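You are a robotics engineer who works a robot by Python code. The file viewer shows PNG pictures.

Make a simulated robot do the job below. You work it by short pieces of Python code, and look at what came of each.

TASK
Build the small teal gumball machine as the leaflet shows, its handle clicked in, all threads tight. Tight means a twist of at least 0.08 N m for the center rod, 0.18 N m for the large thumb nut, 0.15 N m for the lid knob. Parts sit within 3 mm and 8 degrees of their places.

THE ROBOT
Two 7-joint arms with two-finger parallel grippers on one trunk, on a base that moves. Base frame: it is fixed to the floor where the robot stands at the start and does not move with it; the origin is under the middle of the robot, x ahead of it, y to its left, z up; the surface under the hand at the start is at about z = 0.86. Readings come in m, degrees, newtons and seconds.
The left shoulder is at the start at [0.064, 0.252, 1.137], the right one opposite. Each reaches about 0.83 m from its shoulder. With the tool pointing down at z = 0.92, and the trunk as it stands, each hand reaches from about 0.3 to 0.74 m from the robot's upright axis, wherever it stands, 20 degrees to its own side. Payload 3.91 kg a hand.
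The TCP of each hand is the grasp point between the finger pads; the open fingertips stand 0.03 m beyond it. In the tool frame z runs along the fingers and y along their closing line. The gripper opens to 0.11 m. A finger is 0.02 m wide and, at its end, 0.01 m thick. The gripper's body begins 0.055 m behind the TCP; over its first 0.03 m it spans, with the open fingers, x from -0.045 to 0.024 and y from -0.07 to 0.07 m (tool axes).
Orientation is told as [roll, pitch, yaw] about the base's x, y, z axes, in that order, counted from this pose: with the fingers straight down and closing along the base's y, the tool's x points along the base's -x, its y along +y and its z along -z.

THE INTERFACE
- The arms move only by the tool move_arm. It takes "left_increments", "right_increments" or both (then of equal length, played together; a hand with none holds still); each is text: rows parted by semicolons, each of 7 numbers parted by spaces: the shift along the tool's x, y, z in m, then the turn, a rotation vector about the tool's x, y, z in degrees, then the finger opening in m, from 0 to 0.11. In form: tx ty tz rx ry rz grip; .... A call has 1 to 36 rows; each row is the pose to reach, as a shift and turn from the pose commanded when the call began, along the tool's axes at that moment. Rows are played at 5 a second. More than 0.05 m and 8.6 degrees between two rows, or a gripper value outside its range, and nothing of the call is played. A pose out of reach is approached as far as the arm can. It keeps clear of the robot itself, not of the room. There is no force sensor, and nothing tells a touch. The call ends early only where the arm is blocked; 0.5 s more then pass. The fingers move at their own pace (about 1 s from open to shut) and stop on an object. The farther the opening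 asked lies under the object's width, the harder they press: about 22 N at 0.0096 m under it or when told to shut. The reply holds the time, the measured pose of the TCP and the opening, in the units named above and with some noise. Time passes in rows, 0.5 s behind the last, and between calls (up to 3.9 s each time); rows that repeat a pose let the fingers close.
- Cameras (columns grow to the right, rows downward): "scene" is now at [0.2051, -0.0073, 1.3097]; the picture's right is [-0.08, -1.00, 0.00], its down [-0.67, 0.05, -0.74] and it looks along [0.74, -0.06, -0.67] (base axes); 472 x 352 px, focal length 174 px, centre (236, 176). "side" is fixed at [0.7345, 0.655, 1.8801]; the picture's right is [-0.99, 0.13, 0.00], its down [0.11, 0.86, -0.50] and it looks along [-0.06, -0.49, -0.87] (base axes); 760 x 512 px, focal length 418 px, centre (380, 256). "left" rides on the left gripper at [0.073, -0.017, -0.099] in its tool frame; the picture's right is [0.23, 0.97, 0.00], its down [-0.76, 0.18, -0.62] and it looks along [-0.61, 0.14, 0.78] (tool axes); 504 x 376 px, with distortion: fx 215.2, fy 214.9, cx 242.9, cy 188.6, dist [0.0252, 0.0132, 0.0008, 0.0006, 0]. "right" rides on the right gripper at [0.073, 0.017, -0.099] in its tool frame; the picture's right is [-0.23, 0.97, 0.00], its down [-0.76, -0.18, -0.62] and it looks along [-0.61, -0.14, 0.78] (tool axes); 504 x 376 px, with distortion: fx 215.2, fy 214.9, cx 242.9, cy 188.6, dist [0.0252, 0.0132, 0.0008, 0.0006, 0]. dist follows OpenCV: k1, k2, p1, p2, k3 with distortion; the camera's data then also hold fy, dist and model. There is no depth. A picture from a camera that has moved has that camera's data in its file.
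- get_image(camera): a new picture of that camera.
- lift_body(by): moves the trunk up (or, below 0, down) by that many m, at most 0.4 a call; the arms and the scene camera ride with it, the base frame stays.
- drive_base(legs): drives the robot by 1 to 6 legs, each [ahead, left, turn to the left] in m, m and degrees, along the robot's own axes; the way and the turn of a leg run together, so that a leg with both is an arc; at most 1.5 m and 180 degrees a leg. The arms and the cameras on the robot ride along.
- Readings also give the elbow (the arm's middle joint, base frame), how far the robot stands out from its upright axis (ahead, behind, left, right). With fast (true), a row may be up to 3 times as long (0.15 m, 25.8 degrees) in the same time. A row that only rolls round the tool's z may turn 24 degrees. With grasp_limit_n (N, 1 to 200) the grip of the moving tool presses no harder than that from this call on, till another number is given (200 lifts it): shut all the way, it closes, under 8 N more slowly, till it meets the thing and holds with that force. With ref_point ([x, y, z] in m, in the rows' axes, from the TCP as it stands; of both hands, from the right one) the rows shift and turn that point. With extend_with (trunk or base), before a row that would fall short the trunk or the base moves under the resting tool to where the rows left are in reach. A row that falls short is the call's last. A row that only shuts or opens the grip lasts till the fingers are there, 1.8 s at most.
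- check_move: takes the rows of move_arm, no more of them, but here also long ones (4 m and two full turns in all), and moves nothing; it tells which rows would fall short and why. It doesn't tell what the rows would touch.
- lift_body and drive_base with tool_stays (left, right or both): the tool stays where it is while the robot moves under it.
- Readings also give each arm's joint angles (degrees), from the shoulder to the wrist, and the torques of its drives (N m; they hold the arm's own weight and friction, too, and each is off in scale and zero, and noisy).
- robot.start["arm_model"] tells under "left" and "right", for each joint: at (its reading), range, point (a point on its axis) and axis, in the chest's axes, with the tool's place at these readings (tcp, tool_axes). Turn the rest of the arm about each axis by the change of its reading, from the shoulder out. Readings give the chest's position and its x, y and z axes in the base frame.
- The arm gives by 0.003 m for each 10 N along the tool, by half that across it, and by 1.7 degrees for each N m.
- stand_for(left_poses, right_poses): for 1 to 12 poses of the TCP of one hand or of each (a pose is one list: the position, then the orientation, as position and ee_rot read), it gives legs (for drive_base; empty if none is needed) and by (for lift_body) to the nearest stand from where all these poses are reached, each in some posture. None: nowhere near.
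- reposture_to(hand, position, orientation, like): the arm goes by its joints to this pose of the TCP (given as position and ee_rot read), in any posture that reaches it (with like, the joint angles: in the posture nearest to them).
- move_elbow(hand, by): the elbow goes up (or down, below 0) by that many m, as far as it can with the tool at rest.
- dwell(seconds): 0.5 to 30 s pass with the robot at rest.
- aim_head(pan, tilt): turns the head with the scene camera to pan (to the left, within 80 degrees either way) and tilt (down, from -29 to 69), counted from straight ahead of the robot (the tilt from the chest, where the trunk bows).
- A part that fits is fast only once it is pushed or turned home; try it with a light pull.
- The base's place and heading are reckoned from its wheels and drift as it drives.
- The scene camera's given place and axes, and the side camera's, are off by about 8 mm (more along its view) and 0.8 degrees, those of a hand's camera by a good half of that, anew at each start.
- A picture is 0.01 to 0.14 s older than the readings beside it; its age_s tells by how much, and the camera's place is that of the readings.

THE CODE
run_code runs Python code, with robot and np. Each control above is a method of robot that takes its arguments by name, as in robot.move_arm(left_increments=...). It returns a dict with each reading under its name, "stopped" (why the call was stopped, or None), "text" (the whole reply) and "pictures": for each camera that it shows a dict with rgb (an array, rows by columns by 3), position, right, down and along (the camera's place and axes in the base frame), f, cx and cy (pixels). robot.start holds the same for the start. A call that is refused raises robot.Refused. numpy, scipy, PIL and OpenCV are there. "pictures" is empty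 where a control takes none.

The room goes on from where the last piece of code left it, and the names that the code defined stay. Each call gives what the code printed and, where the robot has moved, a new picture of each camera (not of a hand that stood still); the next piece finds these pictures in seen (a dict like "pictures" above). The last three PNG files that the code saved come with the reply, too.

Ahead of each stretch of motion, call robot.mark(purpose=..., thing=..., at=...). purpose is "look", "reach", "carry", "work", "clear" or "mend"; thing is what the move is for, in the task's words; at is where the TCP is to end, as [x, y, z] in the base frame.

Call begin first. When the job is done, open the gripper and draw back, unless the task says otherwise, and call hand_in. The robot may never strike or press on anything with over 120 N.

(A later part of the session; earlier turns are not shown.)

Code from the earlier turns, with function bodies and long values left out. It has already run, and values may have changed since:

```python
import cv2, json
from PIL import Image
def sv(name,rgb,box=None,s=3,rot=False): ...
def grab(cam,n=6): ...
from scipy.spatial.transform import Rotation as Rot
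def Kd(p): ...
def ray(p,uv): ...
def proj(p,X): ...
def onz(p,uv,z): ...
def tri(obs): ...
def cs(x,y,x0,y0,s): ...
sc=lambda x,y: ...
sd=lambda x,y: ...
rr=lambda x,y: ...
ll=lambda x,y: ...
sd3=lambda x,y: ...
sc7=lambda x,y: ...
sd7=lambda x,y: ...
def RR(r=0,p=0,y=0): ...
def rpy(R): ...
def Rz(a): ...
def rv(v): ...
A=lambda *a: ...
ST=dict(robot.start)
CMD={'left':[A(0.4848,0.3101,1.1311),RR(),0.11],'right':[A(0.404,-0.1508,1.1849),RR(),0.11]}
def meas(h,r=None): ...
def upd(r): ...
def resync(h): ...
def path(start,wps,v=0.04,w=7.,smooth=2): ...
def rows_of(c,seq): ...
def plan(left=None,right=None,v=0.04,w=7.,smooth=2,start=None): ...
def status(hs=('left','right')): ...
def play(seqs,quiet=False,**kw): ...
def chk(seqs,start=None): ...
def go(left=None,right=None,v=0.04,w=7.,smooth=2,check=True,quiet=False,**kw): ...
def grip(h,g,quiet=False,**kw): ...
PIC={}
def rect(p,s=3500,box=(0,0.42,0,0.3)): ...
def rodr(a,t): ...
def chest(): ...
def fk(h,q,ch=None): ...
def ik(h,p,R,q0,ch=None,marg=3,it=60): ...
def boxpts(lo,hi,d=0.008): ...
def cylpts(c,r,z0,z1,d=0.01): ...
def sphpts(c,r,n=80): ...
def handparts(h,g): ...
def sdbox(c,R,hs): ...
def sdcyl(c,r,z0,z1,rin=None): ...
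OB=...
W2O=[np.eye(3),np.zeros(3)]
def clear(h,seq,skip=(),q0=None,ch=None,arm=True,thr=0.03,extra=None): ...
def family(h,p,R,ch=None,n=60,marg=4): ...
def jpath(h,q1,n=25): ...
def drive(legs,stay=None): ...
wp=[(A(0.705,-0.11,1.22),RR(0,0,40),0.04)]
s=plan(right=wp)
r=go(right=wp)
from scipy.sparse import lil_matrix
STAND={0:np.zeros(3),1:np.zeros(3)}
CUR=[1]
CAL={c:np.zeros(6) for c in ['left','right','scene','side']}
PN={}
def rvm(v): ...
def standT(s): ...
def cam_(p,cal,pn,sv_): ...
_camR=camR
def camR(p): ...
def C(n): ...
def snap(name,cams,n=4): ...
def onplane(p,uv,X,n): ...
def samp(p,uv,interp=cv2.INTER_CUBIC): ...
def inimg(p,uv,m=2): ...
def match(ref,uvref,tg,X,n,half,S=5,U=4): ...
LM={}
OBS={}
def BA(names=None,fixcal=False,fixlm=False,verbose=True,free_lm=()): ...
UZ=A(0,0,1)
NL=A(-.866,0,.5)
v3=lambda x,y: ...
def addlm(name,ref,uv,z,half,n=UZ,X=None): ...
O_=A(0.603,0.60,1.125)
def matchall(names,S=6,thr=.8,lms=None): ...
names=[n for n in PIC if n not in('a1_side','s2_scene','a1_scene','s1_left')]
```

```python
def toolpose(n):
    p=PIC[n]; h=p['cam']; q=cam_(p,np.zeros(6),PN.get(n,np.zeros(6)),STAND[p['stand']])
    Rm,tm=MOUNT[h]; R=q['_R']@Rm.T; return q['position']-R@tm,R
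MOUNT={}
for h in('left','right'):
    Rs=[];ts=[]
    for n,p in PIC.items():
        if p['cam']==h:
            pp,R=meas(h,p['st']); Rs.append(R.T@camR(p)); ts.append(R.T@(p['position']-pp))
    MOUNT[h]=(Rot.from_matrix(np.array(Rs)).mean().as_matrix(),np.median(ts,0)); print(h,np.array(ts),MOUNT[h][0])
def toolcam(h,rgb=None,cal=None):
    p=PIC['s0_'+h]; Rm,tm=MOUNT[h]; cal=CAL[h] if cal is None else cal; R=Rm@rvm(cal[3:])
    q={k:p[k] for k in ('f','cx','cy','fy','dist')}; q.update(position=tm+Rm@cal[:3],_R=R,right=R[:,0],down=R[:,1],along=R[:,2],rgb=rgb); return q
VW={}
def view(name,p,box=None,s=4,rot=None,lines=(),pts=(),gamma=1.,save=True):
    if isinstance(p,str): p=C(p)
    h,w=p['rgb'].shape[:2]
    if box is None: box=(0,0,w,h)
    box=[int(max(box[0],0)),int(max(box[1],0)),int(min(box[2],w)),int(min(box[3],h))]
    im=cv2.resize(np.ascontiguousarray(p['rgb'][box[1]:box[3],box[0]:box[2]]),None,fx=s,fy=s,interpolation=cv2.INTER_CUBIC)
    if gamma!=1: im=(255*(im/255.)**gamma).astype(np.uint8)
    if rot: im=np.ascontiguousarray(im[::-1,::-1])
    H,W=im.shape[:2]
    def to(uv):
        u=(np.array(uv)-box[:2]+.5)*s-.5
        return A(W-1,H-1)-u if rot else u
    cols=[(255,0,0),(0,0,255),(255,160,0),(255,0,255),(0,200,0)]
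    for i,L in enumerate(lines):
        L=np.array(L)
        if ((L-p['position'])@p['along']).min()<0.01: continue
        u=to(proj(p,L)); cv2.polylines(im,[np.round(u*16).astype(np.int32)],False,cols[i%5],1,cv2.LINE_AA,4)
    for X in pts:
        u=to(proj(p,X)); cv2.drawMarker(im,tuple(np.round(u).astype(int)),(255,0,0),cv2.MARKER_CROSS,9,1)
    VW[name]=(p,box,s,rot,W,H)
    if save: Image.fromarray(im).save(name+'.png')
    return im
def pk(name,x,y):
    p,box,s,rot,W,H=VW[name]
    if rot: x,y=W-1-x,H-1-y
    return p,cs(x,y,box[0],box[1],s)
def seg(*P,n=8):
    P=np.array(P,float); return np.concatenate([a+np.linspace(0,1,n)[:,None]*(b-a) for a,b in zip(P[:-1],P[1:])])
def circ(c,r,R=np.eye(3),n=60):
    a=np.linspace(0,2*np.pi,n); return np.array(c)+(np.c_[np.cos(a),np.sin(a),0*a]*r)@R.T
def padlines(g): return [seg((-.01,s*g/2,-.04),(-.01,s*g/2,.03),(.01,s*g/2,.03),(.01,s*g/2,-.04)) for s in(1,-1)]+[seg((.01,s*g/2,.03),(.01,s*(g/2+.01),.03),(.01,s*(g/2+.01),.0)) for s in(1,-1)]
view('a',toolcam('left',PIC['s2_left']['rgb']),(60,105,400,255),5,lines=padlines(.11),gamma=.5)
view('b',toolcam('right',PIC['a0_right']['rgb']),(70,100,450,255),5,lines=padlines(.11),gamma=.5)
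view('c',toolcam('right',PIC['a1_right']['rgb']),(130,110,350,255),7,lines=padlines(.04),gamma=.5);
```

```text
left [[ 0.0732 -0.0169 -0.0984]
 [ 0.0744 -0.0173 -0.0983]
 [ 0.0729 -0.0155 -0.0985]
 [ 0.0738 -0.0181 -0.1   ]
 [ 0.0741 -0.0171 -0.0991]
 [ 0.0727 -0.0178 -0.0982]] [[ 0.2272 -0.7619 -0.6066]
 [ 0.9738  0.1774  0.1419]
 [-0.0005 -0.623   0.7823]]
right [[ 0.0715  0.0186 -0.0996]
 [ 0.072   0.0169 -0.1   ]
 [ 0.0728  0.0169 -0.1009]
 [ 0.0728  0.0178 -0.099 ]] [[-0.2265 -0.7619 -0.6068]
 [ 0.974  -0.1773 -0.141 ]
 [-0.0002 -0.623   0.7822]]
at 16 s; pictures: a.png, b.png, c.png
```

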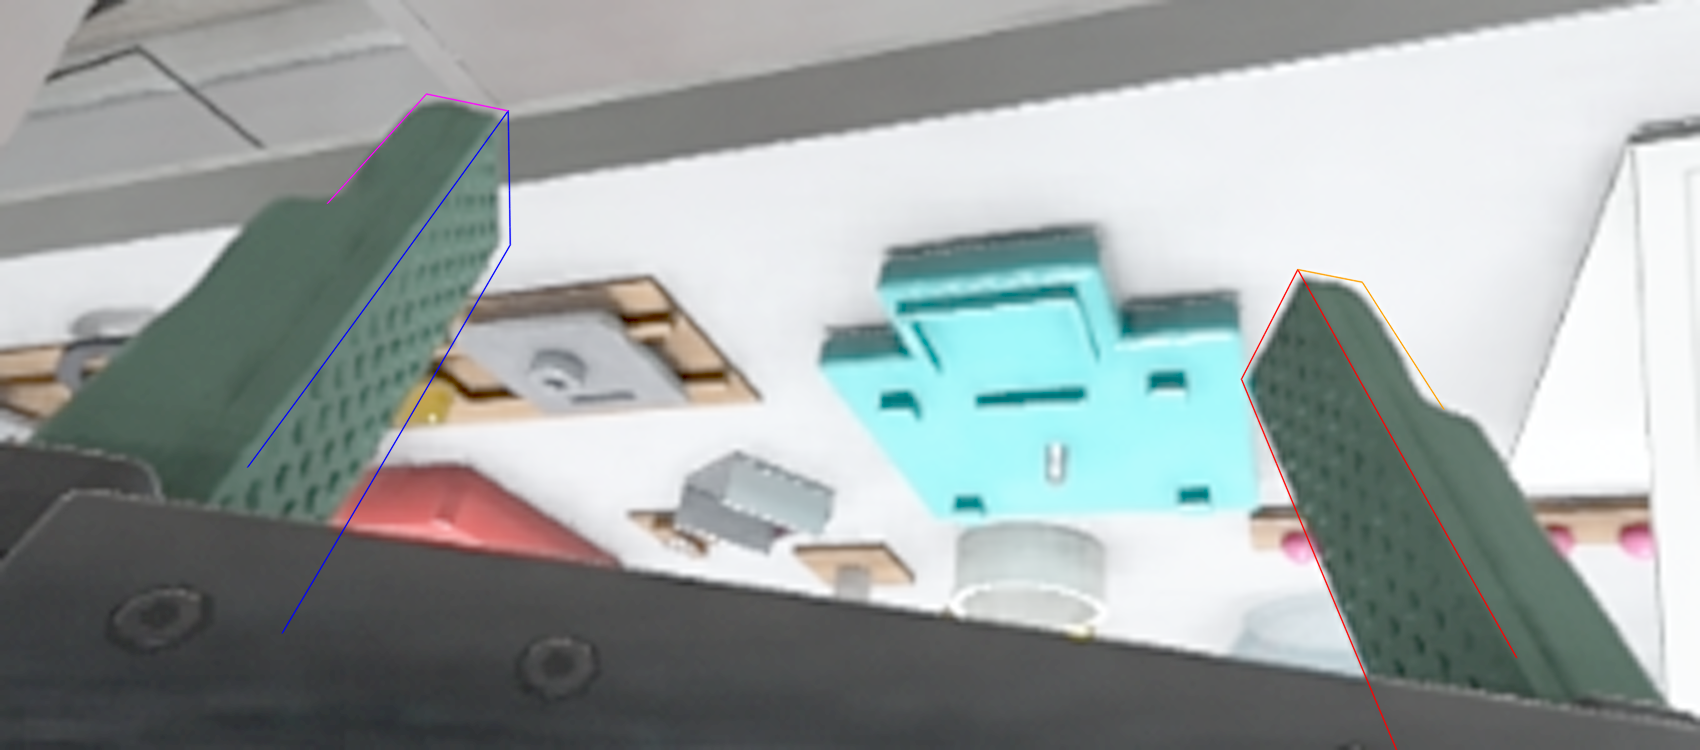

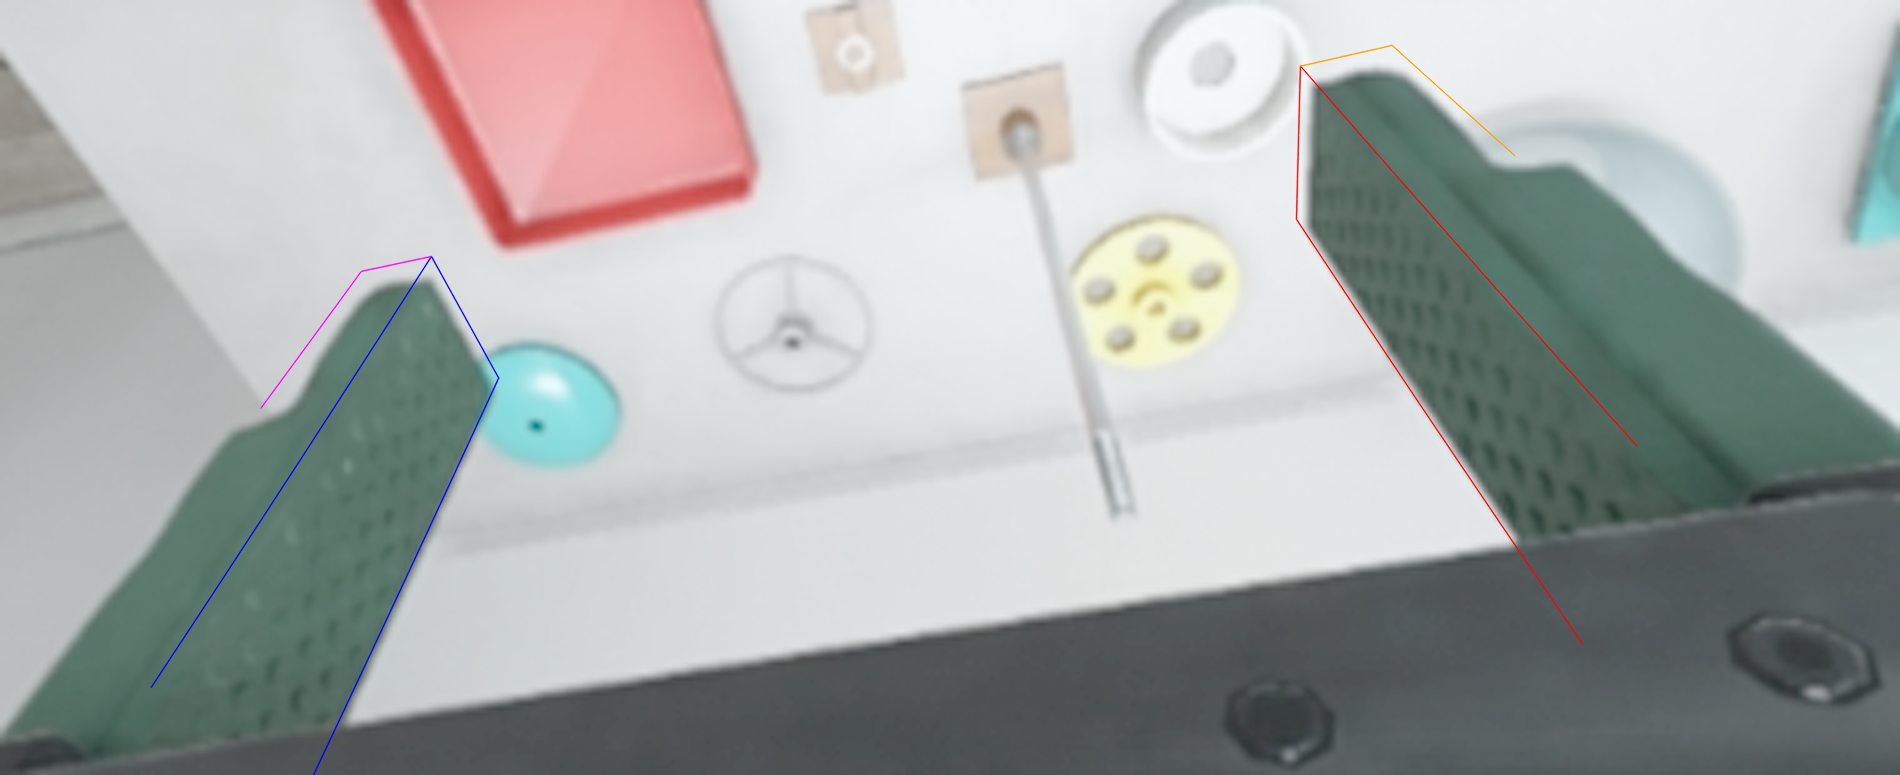

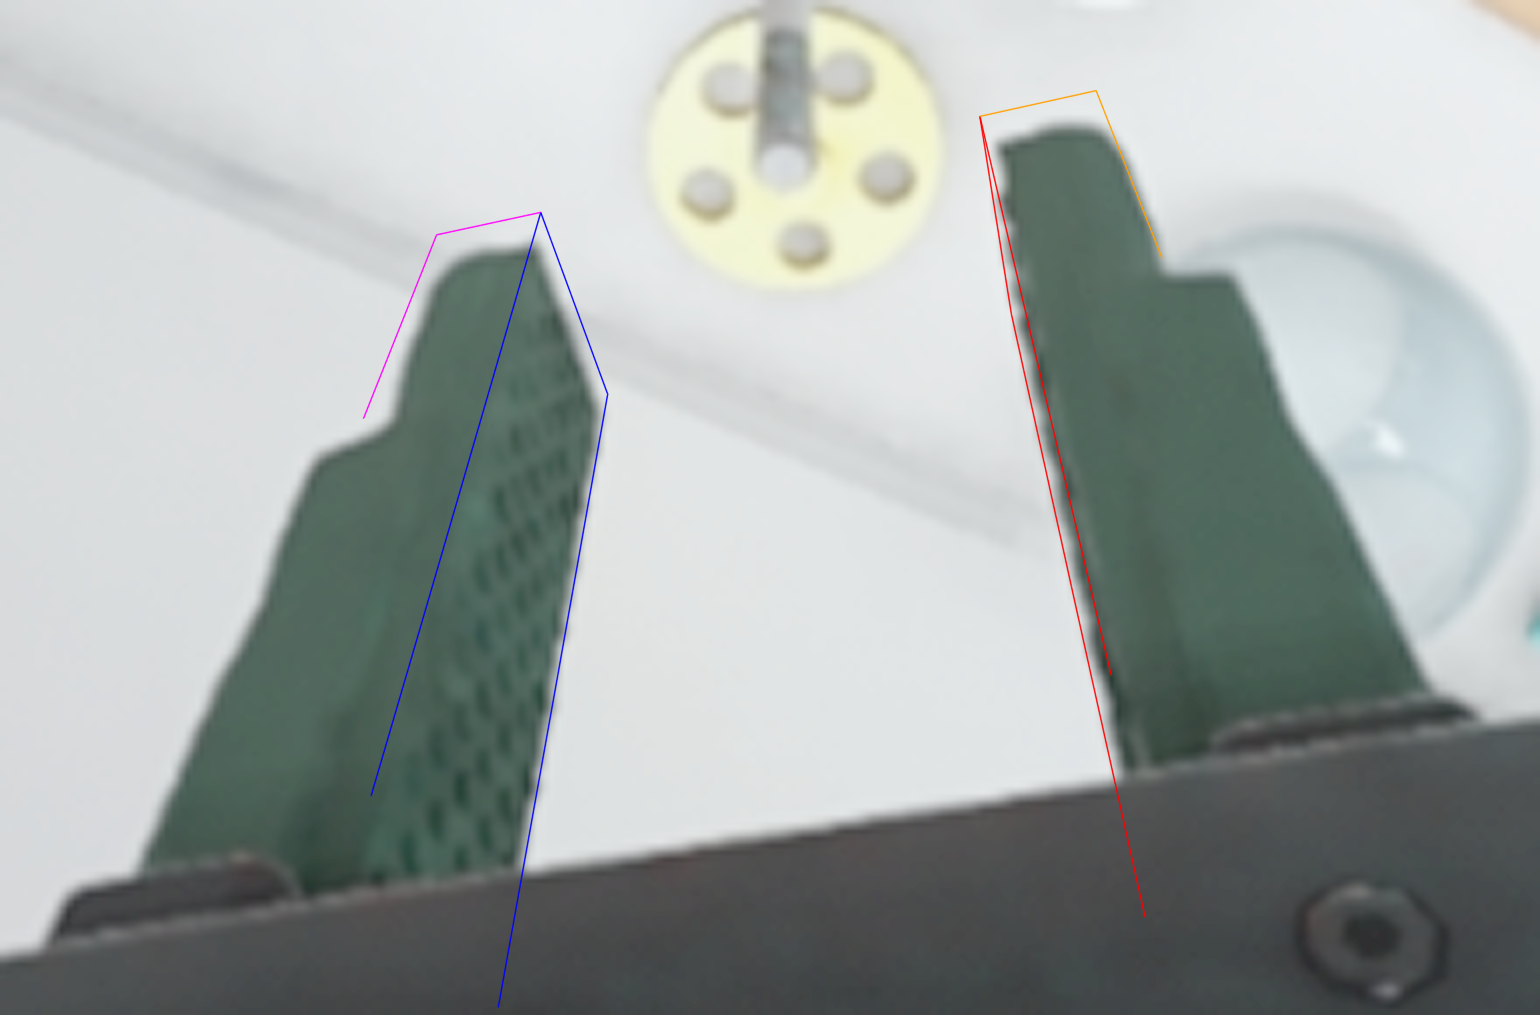

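```python
TOBS=[]
for h,vw,g,L in [('left','a',.1101,[(1,-1,497,117),(-1,-1,497,243),(1,1,1299,280),(-1,1,1248,383)]),('right','b',.1099,[(1,-1,428,281),(-1,-1,493,390),(1,1,1313,84),(-1,1,1310,227)]),('right','c',.0402,[(1,-1,535,245),(-1,-1,597,412),(1,1,998,148)])]:
    for sx,sy,x,y in L: TOBS.append((h,('tip',sx,sy,g),pk(vw,x,y)[1],.4))
for k,xy in [((-1,1),(1236,443)),((-1,0),(997,414)),((1,0),(510,347)),((1,1),(331,321))]: TOBS.append(('left',('scr',)+k,cs(1511-xy[0],1127-xy[1],0,0,3),.5))
TOBS+=[('right',('scr',1,0),pk('b',1280,720)[1],.5),('right',('scr',1,1),pk('b',1806,658)[1],.5),('right',('scr',-1,0),A(124.5,271.5),.8),('right',('scr',-1,1),A(52,283),.8)]
SH0=A(.0095,.0003,.0295,.024,.027,.048,-.062); SHS=A(.0005,.0004,.0005,.003,.02,.02,.01); SH=np.zeros(7)
def toolres(cl,cr,sh):
    s=SH0+sh; out=[]; cams={'left':toolcam('left',cal=cl),'right':toolcam('right',cal=cr)}
    for h,k,uv,w in TOBS:
        X=A(k[1]*s[0],k[2]*(k[3]/2+s[1]),s[2]) if k[0]=='tip' else A(s[3],k[1]*s[4+k[2]],s[6])
        out.append((proj(cams[h],X)-uv)/w)
    return np.r_[np.ravel(out),sh/SHS]
import inspect
def toolprior():
    f=lambda y:toolres(y[:6],y[6:12],y[12:])
    from scipy.optimize._numdiff import approx_derivative
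    y=np.r_[CAL['left'],CAL['right'],SH]
    for i in range(4):
        J=approx_derivative(f,y,abs_step=1e-6); y[12:]-=np.linalg.lstsq(J[:,12:],f(y),rcond=None)[0]
    SH[:]=y[12:]; e=f(y); Q=np.eye(len(e))-J[:,12:]@np.linalg.pinv(J[:,12:]); return Q@J[:,:12],Q@e,y[:12],e
def BA(names=None,fixcal=False,fixlm=False,verbose=True):
    obs=[(n,l,uv,w) for (n,l),(uv,w) in OBS.items() if names is None or n in names]
    cnt={}
    for n,l,uv,w in obs: cnt[l]=cnt.get(l,0)+1
    if not fixlm: obs=[o for o in obs if cnt[o[1]]>=2]
    ns=sorted({o[0] for o in obs}); ls=[] if fixlm else sorted({o[1] for o in obs}); cs_=[] if fixcal else list(CAL)
    ss=sorted({PIC[n]['stand'] for n in ns if PIC[n]['cam']!='side'}-{0})
    ix={};x0=[];pr=[]
    def add(k,v,sig):
        ix[k]=slice(len(x0),len(x0)+len(v)); x0.extend(v); pr.extend(sig)
    for c in cs_: add(('c',c),CAL[c],([.004]*3+[np.radians(.45)]*3) if c in('left','right') else [.007,.007,.012]+[np.radians(.8)]*3)
    for s in ss: add(('s',s),STAND[s],[.03,.03,.04])
    for n in ns: add(('p',n),PN.get(n,np.zeros(6)),[.0005]*3+[np.radians(.1)]*3 if PIC[n]['cam']!='side' else [1e-5]*6)
    for l in ls: add(('l',l),LM[l]['X'],[1e3]*3)
    x0=np.array(x0);pr=np.array(pr)
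    by={n:[o for o in obs if o[0]==n] for n in ns}
    def g(x,k,d): return x[ix[k]] if k in ix else d
    def raw(x):
        out=[]
        for n in ns:
            p=PIC[n]; q=cam_(p,g(x,('c',p['cam']),CAL[p['cam']]),x[ix[('p',n)]],g(x,('s',p['stand']),STAND[p['stand']]))
            out.append(proj(q,np.array([g(x,('l',o[1]),LM[o[1]]['X']) for o in by[n]]))-np.array([o[2] for o in by[n]]))
        return np.concatenate(out)
    ol=[o for n in ns for o in by[n]]; w=np.array([o[3] for o in ol])
    sp=lil_matrix((2*len(ol),len(x0)))
    for i,o in enumerate(ol):
        for k in (('c',PIC[o[0]]['cam']),('s',PIC[o[0]]['stand']),('p',o[0]),('l',o[1])):
            if k in ix: sp[2*i:2*i+2,ix[k]]=1
    from scipy.optimize._numdiff import approx_derivative,group_columns
    sp=sp.tocsr(); gr=group_columns(sp); x=x0.copy()
    if cs_: Jt,et,y0,_=toolprior()
    for it in range(14):
        e=raw(x); en=np.linalg.norm(e,axis=1)/w; ww=np.repeat(1/w/np.sqrt(1+(en/(6 if it<2 else 1.8))**2),2)
        J=approx_derivative(lambda y:raw(y).ravel(),x,method='2-point',abs_step=1e-6,sparsity=(sp,gr)).toarray()*ww[:,None]
        H=J.T@J+np.diag(1/pr**2); b=J.T@(e.ravel()*ww)+x/pr**2
        if cs_: H[:12,:12]+=Jt.T@Jt; b[:12]+=Jt.T@(et+Jt@(x[:12]-y0))
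        dx=-np.linalg.solve(H,b); x+=dx
        if it>3 and np.abs(dx).max()<2e-5: break
    sd_=np.sqrt(np.diag(np.linalg.inv(H))); e=raw(x)
    for k,s in ix.items():
        if k[0]=='c': CAL[k[1]]=x[s].copy()
        if k[0]=='s': STAND[k[1]]=x[s].copy()
        if k[0]=='p': PN[k[1]]=x[s].copy()
        if k[0]=='l': LM[k[1]]['X']=x[s].copy(); LM[k[1]]['sd']=sd_[s]
    if verbose:
        for c in cs_: print(c,np.round(CAL[c][:3]*1e3,1),np.round(np.degrees(CAL[c][3:]),2),'+-',np.round(sd_[ix['c',c]][:3]*1e3,1),np.round(np.degrees(sd_[ix['c',c]][3:]),2))
        for s in ss[-2:]: print('stand',s,np.round(STAND[s][:2]*1e3,1),round(np.degrees(STAND[s][2]),2),'+-',np.round(sd_[ix['s',s]][:2]*1e3,1))
        en=np.linalg.norm(e,axis=1); nm=np.array([o[0] for o in ol])
        print({n:(int((nm==n).sum()),round(float(np.median(en[nm==n])),2)) for n in [n for n in PIC if n in ns][-8:]})
        print('outl',[(o[0],o[1],round(float(a),1)) for o,a in zip(ol,en) if a>1.5][-8:])
    W2O[:]=standT(STAND[CUR[0]])
    return dict(zip([(o[0],o[1]) for o in ol],e))
matchall(names,3,.72); E=BA(); E=BA(); print(SH0+SH,np.round(toolprior()[3],1))
def lms(*ls):
    for l in ls or LM:
        if l[:2]!='lf': print(l,LM[l]['X'],np.round(LM[l].get('sd',np.zeros(3))*1e3,1),sum(k[1]==l for k in OBS))
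lms()
def sheet(name,items,half=22,s=10,cols=4,gamma=1.,lines=(),mark=False):
    ims=[]
    for i,(n,X) in enumerate(items):
        p=C(n); c=np.round(proj(p,X)).astype(int); h,w=p['rgb'].shape[:2]; c=np.clip(c,half,A(w-half,h-half)).astype(int)
        im=view('%s%d'%(name,i),p,(c[0]-half,c[1]-half,c[0]+half,c[1]+half),s,p['cam'] in('left','right'),lines=lines,pts=[X] if mark else [],gamma=gamma,save=False)
        cv2.putText(im,n,(4,14),0,.5,(255,0,255),1); ims.append(im)
    while len(ims)%cols: ims.append(ims[0]*0)
    Image.fromarray(np.concatenate([np.concatenate(ims[i:i+cols],1) for i in range(0,len(ims),cols)],0)).save(name+'.png'); VW[name]=(2*half*s,cols)
def pks(name,x,y):
    w,cols=VW[name]; return pk('%s%d'%(name,int(y//w)*cols+int(x//w)),x%w,y%w)
st=A(.566,.028,.885)
sheet('a',[(n,st) for n in ['a0_left','s2_left','a0_right','a1_right']]+[(n,A(.715,-.109,.875)) for n in ['a0_left','s0_right','a0_right','a1_right']],18,11)
sheet('b',[(n,A(.715,-.109,1.135)) for n in ['a0_right','a1_right','a0_scene','s0_side']],18,11)
```

```text
left [ 1.4  2.1 -5.7] [ 0.06 -0.05  0.62] +- [0.2 0.4 0.5] [0.12 0.08 0.06]
right [0.3 1.2 7.8] [-0.56 -0.06  0.05] +- [0.2 0.4 0.5] [0.1  0.07 0.06]
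scene [ 3.   5.7 10.8] [ 0.74  0.3  -0.13] +- [0.9 1.2 0.7] [0.13 0.09 0.09]
side [4.8 0.7 9.3] [-0.38 -0.06 -0.58] +- [2.2 1.8 1.7] [0.09 0.12 0.11]
stand 1 [ 1.8 -0. ] 0.0 +- [0.6 0.6]
{'l2_left': (14, 0.04), 's1_scene': (41, 0.17), 's1_right': (24, 0.16), 's2_left': (6, 0.44), 'a0_scene': (30, 0.26), 'a0_left': (10, 0.24), 'a0_right': (27, 0.09), 'a1_right': (14, 0.24)}
outl [('s0_left', 'lf21', 2.5), ('s0_left', 'lf31', 2.3), ('s0_left', 'lf41', 1.8), ('s0_side', 'lstand', 1.5), ('s1_scene', 'strip_l', 1.9)]
left [ 1.4  2.  -5.8] [ 0.04 -0.04  0.62] +- [0.2 0.4 0.5] [0.12 0.07 0.06]
right [0.3 1.2 7.8] [-0.55 -0.06  0.05] +- [0.2 0.4 0.5] [0.1  0.07 0.06]
scene [ 2.9  5.7 10.8] [ 0.75  0.3  -0.13] +- [0.9 1.2 0.7] [0.13 0.09 0.09]
side [4.9 0.7 9.3] [-0.38 -0.06 -0.58] +- [2.2 1.8 1.7] [0.09 0.12 0.11]
stand 1 [1.8 0. ] 0.0 +- [0.6 0.6]
{'l2_left': (14, 0.04), 's1_scene': (41, 0.17), 's1_right': (24, 0.16), 's2_left': (6, 0.44), 'a0_scene': (30, 0.26), 'a0_left': (10, 0.24), 'a0_right': (27, 0.09), 'a1_right': (14, 0.24)}
outl [('s0_left', 'lf21', 2.5), ('s0_left', 'lf31', 2.3), ('s0_left', 'lf41', 1.8), ('s0_side', 'lstand', 1.5), ('s1_scene', 'strip_l', 1.9)]
[ 0.0093  0.001   0.0292  0.0229  0.0253  0.0462 -0.0643] [-0.9  0.9  0.6  0.2  1.1  0.1  0.2 -0.6  0.7 -1.  -0.3  0.2 -0.1  1.2 -0.9  0.4  0.1 -0.   0.5 -0.2  0.  -1.3 -0.2  0.4  0.1  0.6  0.  -0.7 -0.4 -0.8  0.2
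  0.4  0.  -0.4 -0.2  0.3 -0.2  0.  -0.4  1.7 -0.6 -0.4 -0.1 -0.1 -0.2]
hophole [0.8126 0.3501 0.8716] [1.1 0.9 1.2] 4
ball5 [0.6773 0.2257 0.8736] [0.9 0.9 1.2] 8
ball4 [0.6765 0.1954 0.8742] [0.9 0.9 1.4] 8
ball3 [0.6762 0.1656 0.874 ] [0.9 0.9 1.5] 6
ball2 [0.6767 0.1353 0.8751] [0.9 0.9 1.5] 6
ball1 [0.6769 0.1054 0.8735] [0.9 1.  1.8] 5
cuphole [ 0.705  -0.0154  0.8648] [0.9 0.6 1.1] 6
wheel [ 0.8233 -0.0507  0.8684] [1.5 0.8 1.6] 7
spring [ 0.8036 -0.251   0.8596] [1.6 1.  2. ] 6
lid [ 0.8239 -0.411   0.8785] [1.4 1.5 1.9] 6
washer [ 0.6591 -0.1797  0.8656] [2.  0.9 4.8] 3
topring [ 0.4959 -0.4128  0.8813] [1.  1.3 1.9] 6
board_fl [ 0.5375 -0.0793  0.8602] [0.8 0.5 1. ] 8
board_nr [ 0.4576 -0.4596  0.8712] [1.1 1.9 2.4] 6
slot [ 0.5059 -0.1229  0.8743] [0.7 0.5 1. ] 8
tab_fr [ 0.6079 -0.0162  0.8777] [1.2 0.9 2.8] 4
tab_fl [0.6094 0.0722 0.8756] [0.9 0.8 1.7] 5
tab_nr [ 0.522  -0.0146  0.8761] [0.9 1.2 4.7] 2
lstand [0.6431 0.1775 0.8616] [0.8 0.6 0.9] 7
strip_l [0.6639 0.2477 0.8622] [0.9 0.7 0.9] 8
strip_r [0.6619 0.0871 0.8599] [0.8 0.6 0.9] 8
rs_nl [ 0.6909 -0.0849  0.8594] [0.9 0.6 1. ] 8
rs_nr [ 0.6883 -0.133   0.8613] [0.9 0.6 1.1] 8
gasket [ 0.4924 -0.2881  0.8702] [0.9 1.2 2.7] 4
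tray_fl [ 0.7066 -0.2434  0.8862] [1.3 0.8 1.5] 7
tray_nr [ 0.5752 -0.3766  0.8884] [1.  1.  1.3] 7
chute [ 0.6129 -0.1176  0.8679] [1.1 0.6 1.9] 6
at 16 s; pictures: a.png, b.png
```

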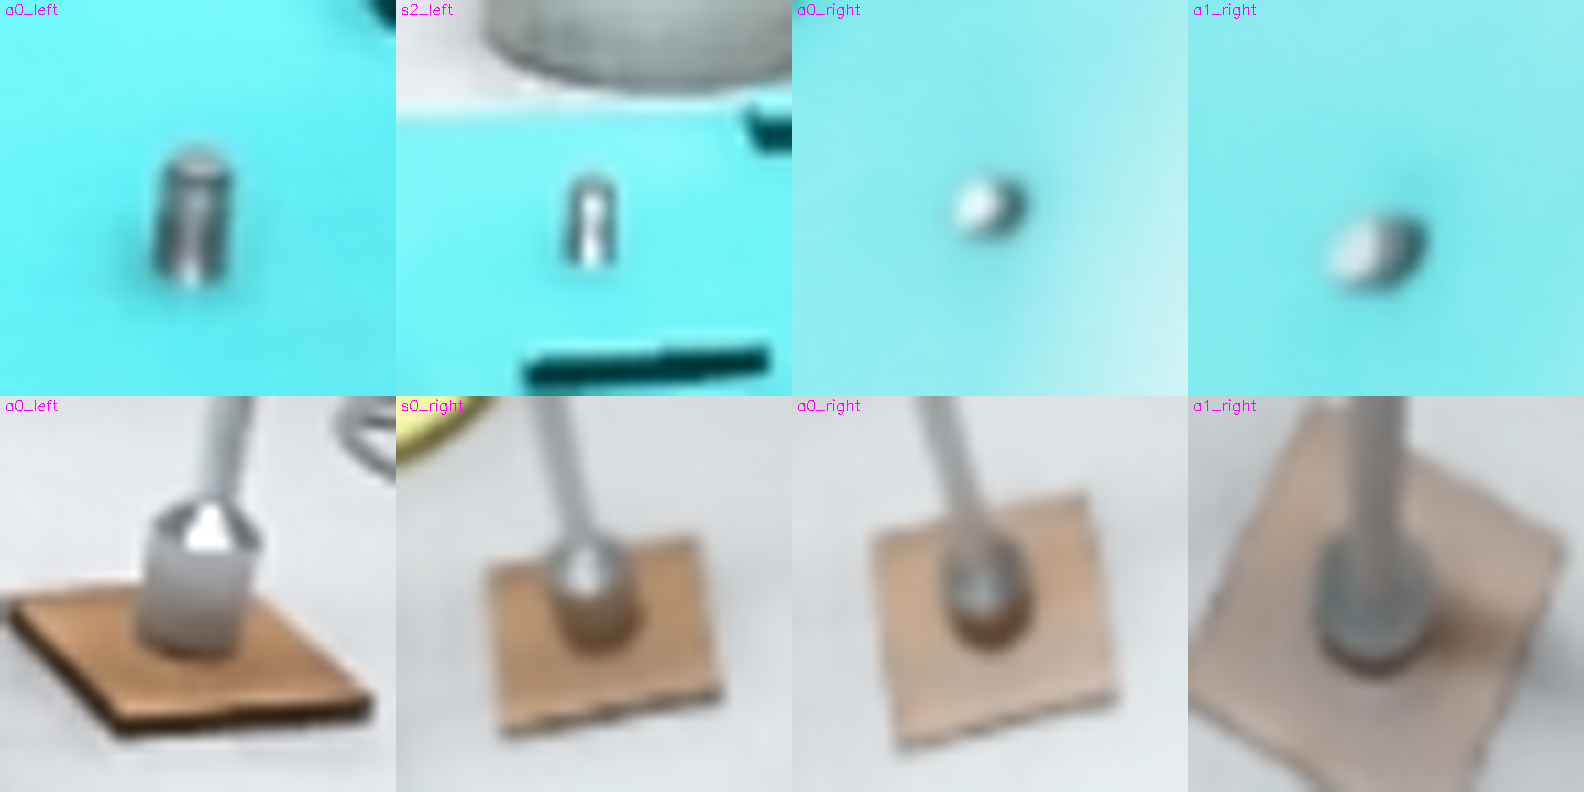

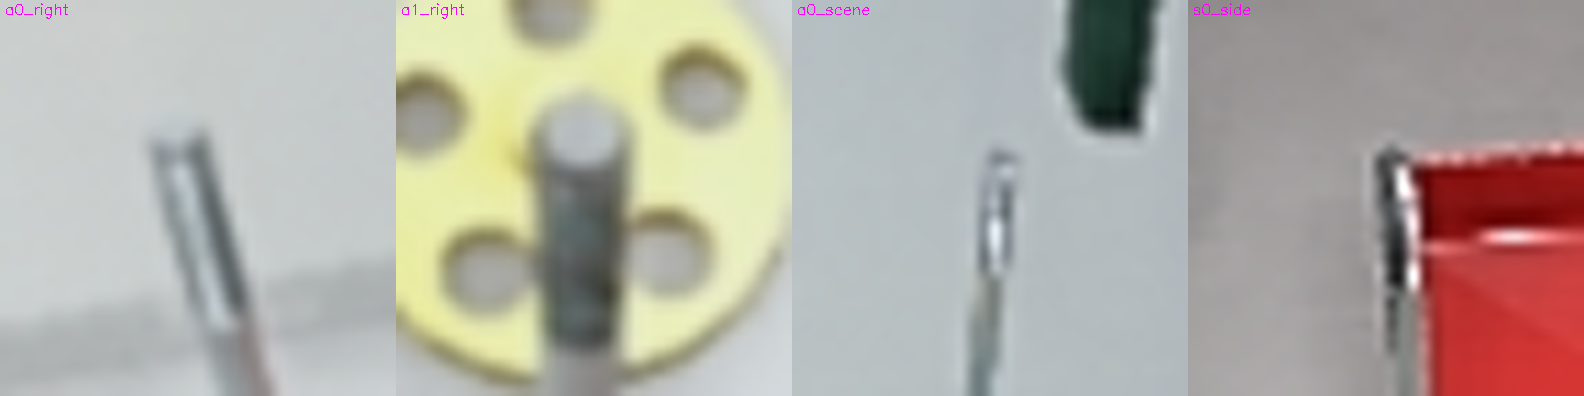

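```python
print('studtop',*tri([pks('a',198,163),pks('a',592,180),pks('a',980,205),pks('a',1355,258)]))
print('studbot',*tri([pks('a',189,270),pks('a',590,260),pks('a',1000,207),pks('a',1393,247)]))
print('rodtop',*tri([pks('b',176,133),pks('b',583,133),pks('b',1002,155),pks('b',1391,160)]))
print('thread end',*tri([pks('b',227,320),pks('b',580,335),pks('b',990,272),pks('b',1408,285)]))
print('coupler bottom',*tri([pks('a',188,641),pks('a',600,620),pks('a',991,612),pks('a',1375,620)]))
print('coupler shoulder',*tri([pks('a',204,537),pks('a',588,572),pks('a',983,574),pks('a',1377,592)]))
p=C('a1_right'); print('rod dia',96/11*np.dot(A(.716,-.11,1.15)-p['position'],p['along'])/215)
p=C('a0_left'); print('coupler dia',112/11*np.dot(A(.716,-.11,.87)-p['position'],p['along'])/215,'stud',74/11*np.dot(st-p['position'],p['along'])/215)
def ortho(name,n,z,c,half,res=0.0002,yaw=0,gamma=1.,lines=(),grid=0.01,save=True):
    p=C(n) if isinstance(n,str) else n; hx,hy=(half,half) if np.isscalar(half) else half
    u,v=np.meshgrid(np.arange(-hy,hy,res),np.arange(-hx,hx,res)); Q=Rz(yaw)
    X=np.stack([-v,-u,0*u],-1)@Q.T+A(c[0],c[1],z)
    im=np.clip(samp(p,proj(p,X.reshape(-1,3)).reshape(u.shape+(2,))),0,255); im=(255*(im/255)**gamma).astype(np.uint8).copy()
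    to=lambda X:(lambda d:np.c_[(-d[:,1]+hy)/res,(-d[:,0]+hx)/res])((np.atleast_2d(X)-A(c[0],c[1],z))@Q)
    if grid:
        for a in np.arange(-int(hx/grid),int(hx/grid)+1)*grid:
            for b in np.arange(-int(hy/grid),int(hy/grid)+1)*grid:
                cv2.drawMarker(im,(int(round((b+hy)/res)),int(round((a+hx)/res))),(255,0,0),cv2.MARKER_CROSS,11 if abs(a)+abs(b)<1e-9 else 3,1)
    for i,L in enumerate(lines):
        L=np.array(L); L=onz(p,proj(p,L),z); cv2.polylines(im,[np.round(to(L)*16).astype(np.int32)],False,[(255,0,0),(0,0,255),(255,160,0),(255,0,255),(0,200,0)][i%5],1,cv2.LINE_AA,4)
    if isinstance(n,str): cv2.putText(im,n,(4,14),0,.5,(255,0,255),1)
    VW[name]=('o',p,z,c,hx,hy,res,Q)
    if save: Image.fromarray(im).save(name+'.png')
    return im
def po(name,x,y):
    _,p,z,c,hx,hy,res,Q=VW[name]; return Q@A(hx-y*res,hy-x*res,0)+A(c[0],c[1],z)
def cat(name,ims,ax=1): Image.fromarray(np.concatenate(ims,ax)).save(name+'.png')
cat('a',[ortho('a%d'%i,n,.873,(.546,.028),(.1,.075),.0002,1,save=False,gamma=1.5) for i,n in enumerate(['a0_left','s1_right'])])
```

```text
studtop [0.5643 0.0273 0.8887] [array([-0.4, -0.5]), array([0.1, 0.2]), array([ 0.2, -0.1]), array([-0.2,  0.3])]
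studbot [0.5646 0.0279 0.8749] [array([ 0.3, -0. ]), array([0.5, 0.4]), array([-0.2, -0.4]), array([-0.6, -0.2])]
rodtop [ 0.7138 -0.1088  1.1488] [array([ 0.1, -0.2]), array([0.1, 0.7]), array([0. , 0.2]), array([-0. , -0.3])]
thread end [ 0.7125 -0.1089  1.1113] [array([0.2, 0.1]), array([0.5, 0.9]), array([0.2, 0.3]), array([-0.1, -0.2])]
coupler bottom [ 0.7129 -0.1092  0.8657] [array([0. , 0.4]), array([-0. , -0.5]), array([-0.2, -0. ]), array([-0. ,  0.4])]
coupler shoulder [ 0.7133 -0.1092  0.8846] [array([-0.1, -0.2]), array([0.1, 0.3]), array([-0. , -0.2]), array([0. , 0.1])]
rod dia 0.007216877820649562
coupler dia 0.020233131170447723 stud 0.007869546330142752
at 16 s; pictures: a.png
```

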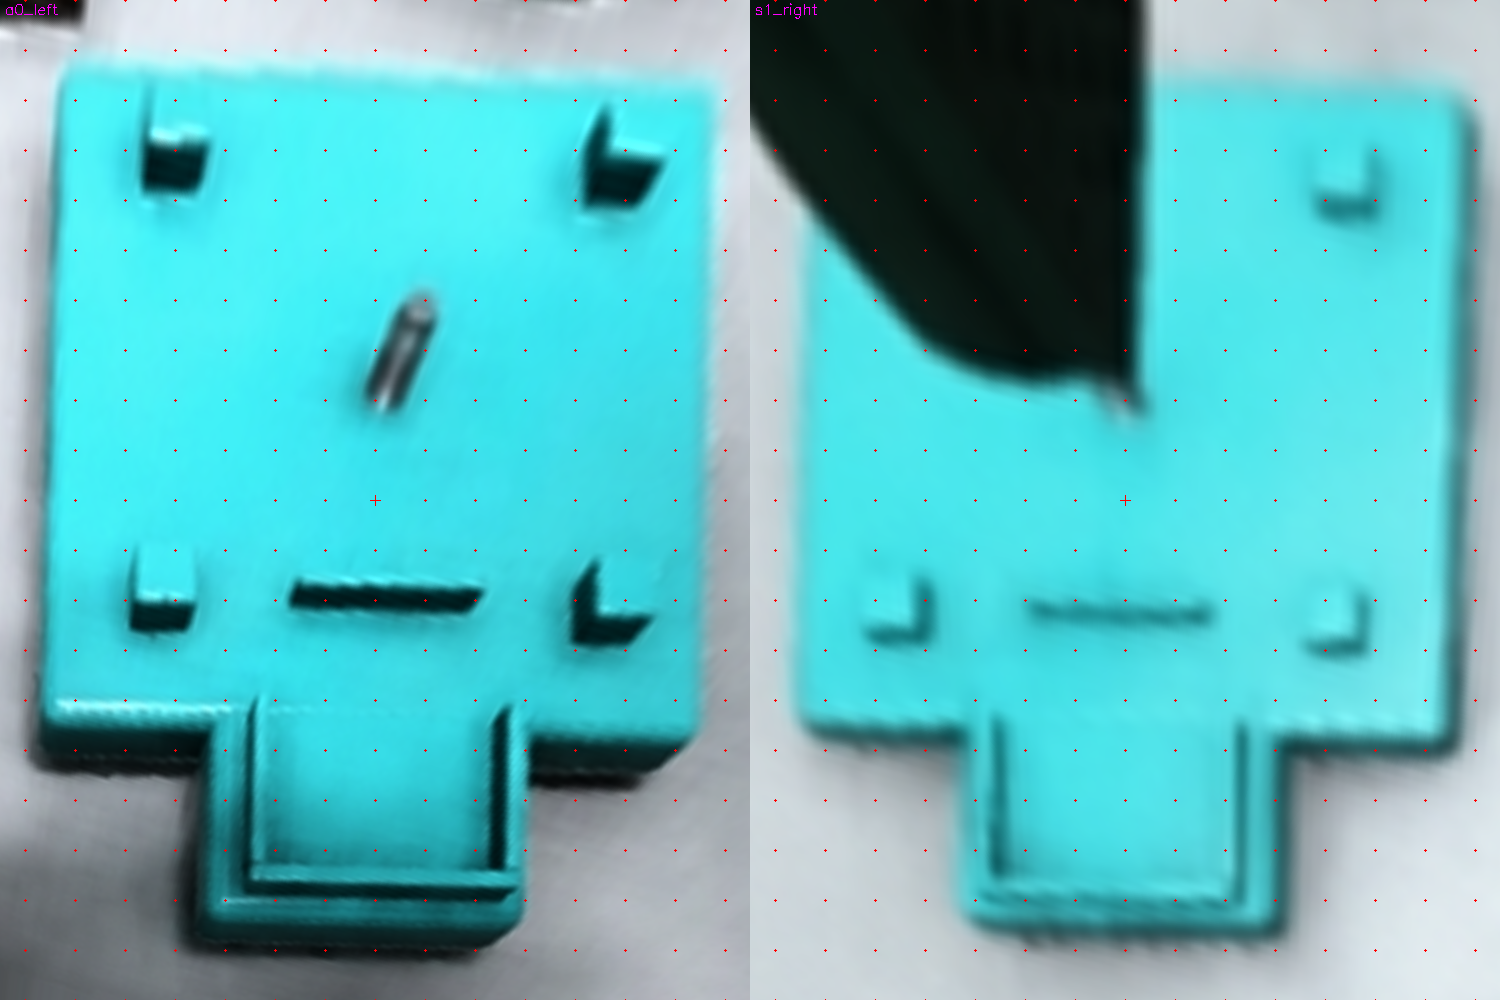

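```python
def O(X): return W2O[0].T@(np.array(X,float)-W2O[1])
def OR(R): return W2O[0].T@R
def Wd(X): return W2O[0]@np.array(X,float)+W2O[1]
def wmeas(h):
    p,R=meas(h); return Wd(p),W2O[0]@R
def wcmd(h): return Wd(CMD[h][0]),W2O[0]@CMD[h][1]
def ww(wps): return None if not wps else [tuple([None if q[0] is None else O(q[0]),None if q[1] is None else OR(q[1])]+list(q[2:])) for q in wps]
def gw(left=None,right=None,**k): return go(ww(left),ww(right),**k)
def pw(left=None,right=None,**k): return plan(ww(left),ww(right),**k)
def mark(p,t,X): robot.mark(purpose=p,thing=t,at=[round(float(x),4) for x in O(X)])
ZB=0.875; MC=A(.5645,.0276,ZB); MY=-0.8
rod=A(.7134,-.109,0)
Rr=RR(0,0,22)
mark('reach','center rod',rod+A(0,0,1.135))
gw(right=[(rod+A(0,0,1.195),Rr,.032),(rod+A(0,0,1.135),Rr,.03,.025)])
snap('a2',['right'])
r=grip('right',0)
snap('a3',['right','left'])
cat('a',[view('a%d'%i,toolcam('right',PIC[n]['rgb']),(190,20,310,240),4,True,lines=[seg((0,0,-.014),(0,0,.27))],save=False) for i,n in enumerate(['a2_right','a3_right'])])
```

```text
right pos [ 0.7119 -0.1102  1.1349] rot [-0.1, 0.2, 22.0] grip 0.031 | err mm [ 0.3 -1.2 -0.1] deg [-0.17  0.15  0.  ]
   q [106.2, 16.8, -85.0, 65.2, -88.0, 98.5, -153.2] tau [19.3, -0.12, 7.44, -0.06, -0.03, -0.18, 0.02] elbow [0.4909, -0.3177, 1.2818]
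   t 17.8 base [0.1514, -0.0001, 0.0] chest [0.1446, 0.001, 1.2509] trunk [-0.5, 0.014]
right pos [ 0.7118 -0.1099  1.1347] rot [0.0, 0.3, 22.0] grip 0.0076 | err mm [ 0.2 -0.9 -0.3] deg [-0.11  0.28  0.  ]
   q [106.2, 16.8, -85.0, 65.2, -87.9, 98.4, -153.2] tau [19.53, 0.31, 7.92, -0.12, -0.11, -0.08, -0.01] elbow [0.4909, -0.3177, 1.2818]
   t 18.3 base [0.1514, -0.0001, 0.0] chest [0.1446, 0.001, 1.2509] trunk [-0.5, 0.014]
at 18 s; pictures: scene, right, side, a.png
```

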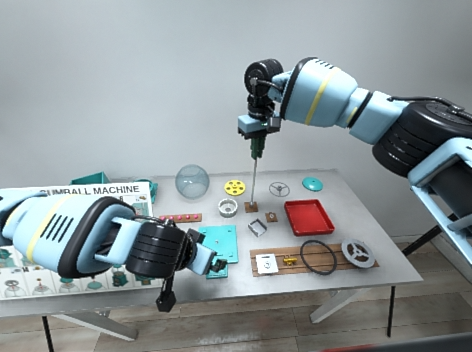

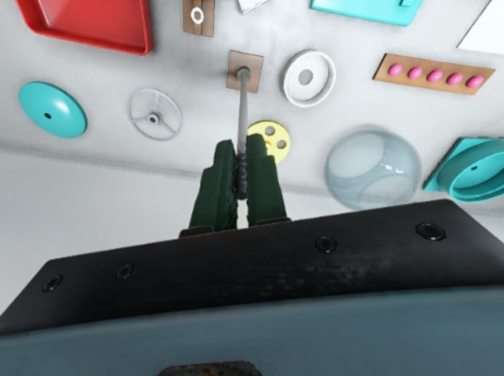

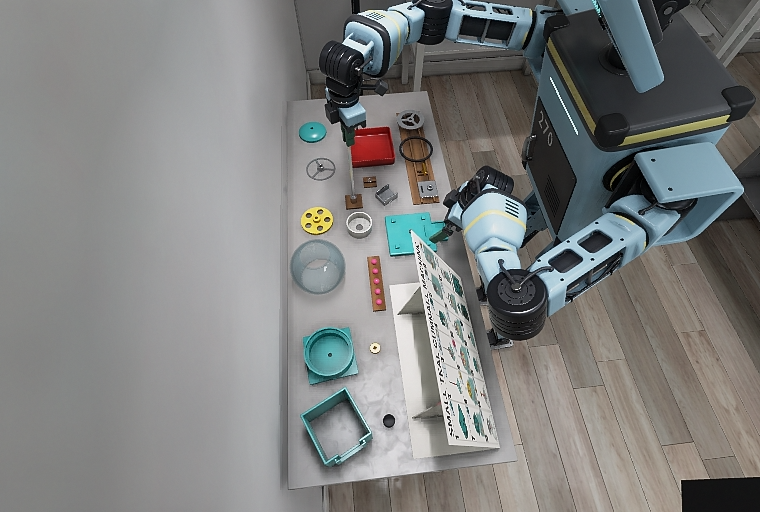

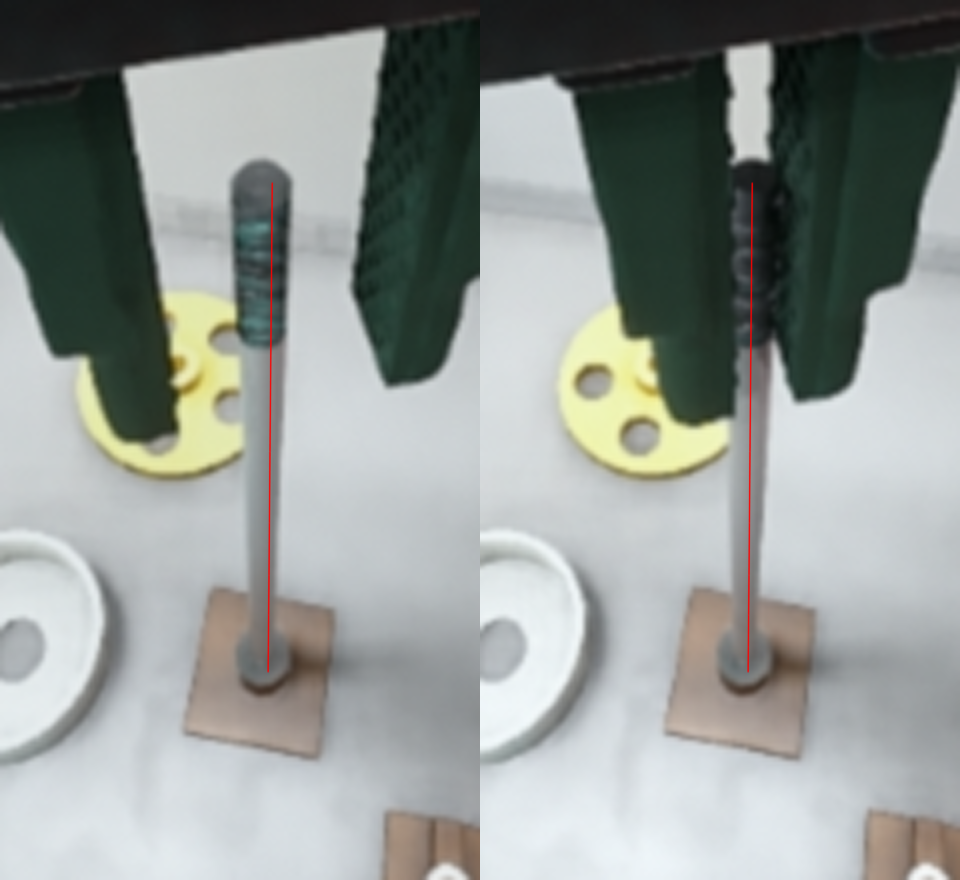

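```python
OB.pop('rod',None)
Rr2=RR(0,0,52)
wp=[(rod+A(0,0,1.17),Rr,None,.015),(rod+A(-.01,.01,1.187),Rr,None,.03),(A(MC[0]+.01,MC[1]-.01,1.187),Rr2,None,.035),(A(MC[0],MC[1],1.167),Rr2,None,.015)]
s=pw(right=wp); clear('right',s['right']); print(chk(s))
mark('carry','center rod',A(MC[0],MC[1],1.145))
r=gw(right=wp)
snap('a4',['right','left','scene','side'])
ax=[seg(MC,MC+A(0,0,.3))]
sheet('a',[(n,MC+A(0,0,.025)) for n in ['a4_left','a4_right','a4_scene','a4_side']],22,9,lines=ax)
```

```text
right 12 rows; near: {} q [ 109.    8.  -81.   89.  -82.  100. -149.]
every row is in reach
right pos [0.5636 0.0268 1.1667] rot [0.0, 0.1, 52.1] grip 0.0075 | err mm [ 0.9 -0.8 -0.3] deg [-0.08  0.06  0.1 ]
   q [110.2, 8.2, -82.6, 89.0, -80.7, 98.9, -150.0] tau [17.18, 0.82, 9.14, -0.67, 0.04, -0.04, 0.05] elbow [0.4906, -0.2705, 1.3038]
   t 21.2 base [0.1514, -0.0001, 0.0] chest [0.1462, 0.0001, 1.2506] trunk [-0.5, 0.014]
at 21 s; pictures: scene, right, side, a.png
```

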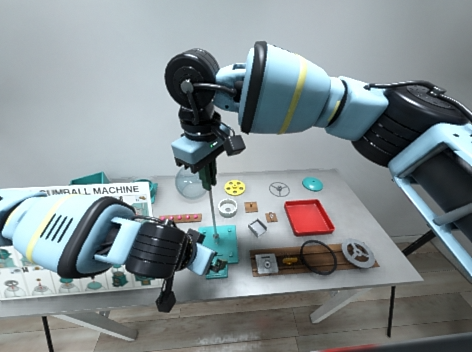

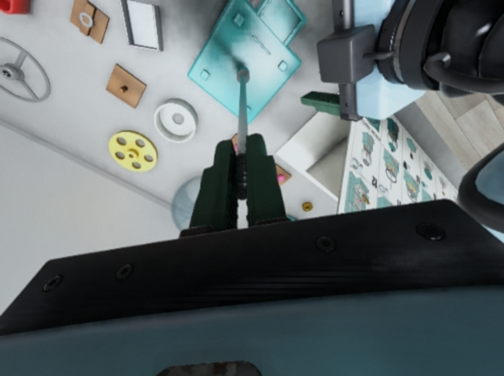

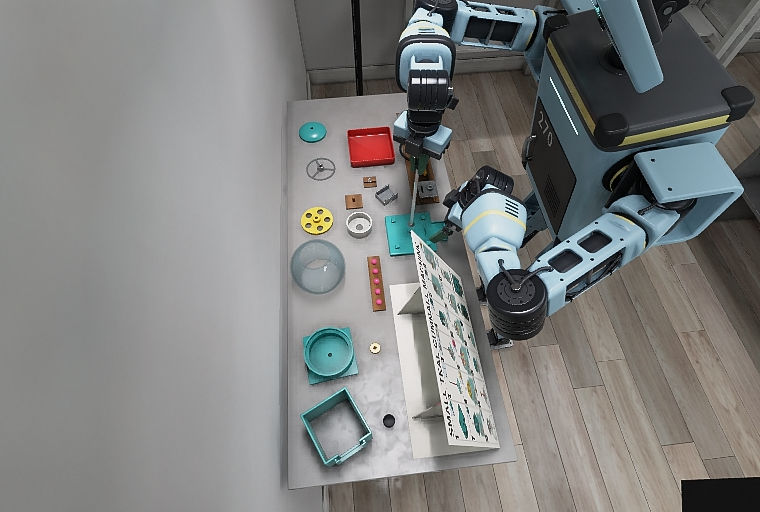

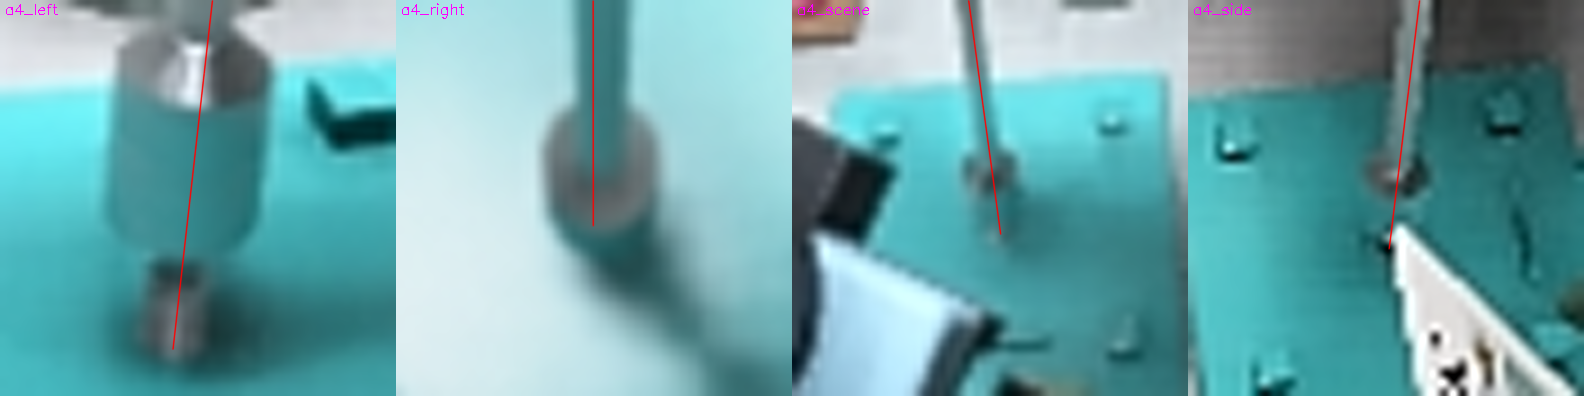

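```python
for nm,X,hf in [('tab_nl',MC+A(-.044,.045,.003),.013),('rib',MC+A(-.040,0,.002),.024),('tongue',MC+A(-.085,0.001,.001),.04)]:
    addlm(nm,'a0_left',proj(C('a0_left'),X),X[2],hf)
new=['a2_right','a4_right','a4_left','a4_scene']
matchall(names+new,3,.75); E=BA()
print('studtop',*tri([(C(n),uv) for n,uv in []]+[(C('a4_left'),pks('a',178,268)[1])]+[(C('a0_right'),proj(C('a0_right'),A(.5643,.0273,.8887)))]))
sheet('a',[(n,MC+A(0,0,.03)) for n in ['a4_left','a4_right','a4_scene','a4_side']],20,10,lines=[circ(MC+A(0,0,.022),.01),circ(MC+A(0,0,.041),.01),circ(MC+A(0,0,.014),.004),circ(MC,.004)],gamma=.8)
sheet('b',[(n,MC+A(0,0,.03)) for n in ['a4_left','a4_right','a4_scene','a4_side']],20,10,gamma=.8)
```

```text
left [ 1.4  1.8 -5.6] [-0.01 -0.06  0.61] +- [0.2 0.4 0.4] [0.1  0.07 0.06]
right [0.3 1.  7.9] [-0.62 -0.04  0.06] +- [0.2 0.3 0.4] [0.08 0.06 0.06]
scene [ 2.8  5.8 10.7] [ 0.79  0.33 -0.14] +- [0.8 1.1 0.7] [0.11 0.08 0.08]
side [5.4 0.9 8.8] [-0.35 -0.11 -0.54] +- [2.  1.7 1.7] [0.09 0.11 0.1 ]
stand 1 [ 1.6 -0.4] -0.0 +- [0.4 0.5]
{'a0_scene': (29, 0.28), 'a0_left': (12, 0.14), 'a0_right': (27, 0.08), 'a1_right': (14, 0.17), 'a2_right': (12, 0.19), 'a4_right': (17, 0.09), 'a4_left': (13, 0.19), 'a4_scene': (27, 0.21)}
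outl [('a4_left', 'board_fl', 1.6), ('a4_right', 'lstand', 1.6), ('s0_left', 'lf21', 2.6), ('s0_left', 'lf31', 2.3), ('s0_side', 'lstand', 1.5), ('s0_side', 'tab_fl', 2.2), ('s1_scene', 'strip_l', 1.8), ('s2_left', 'tab_fl', 1.6)]
studtop [0.5644 0.0275 0.8884] [array([-0.1, -0. ]), array([0., 0.])]
at 21 s; pictures: a.png, b.png
```

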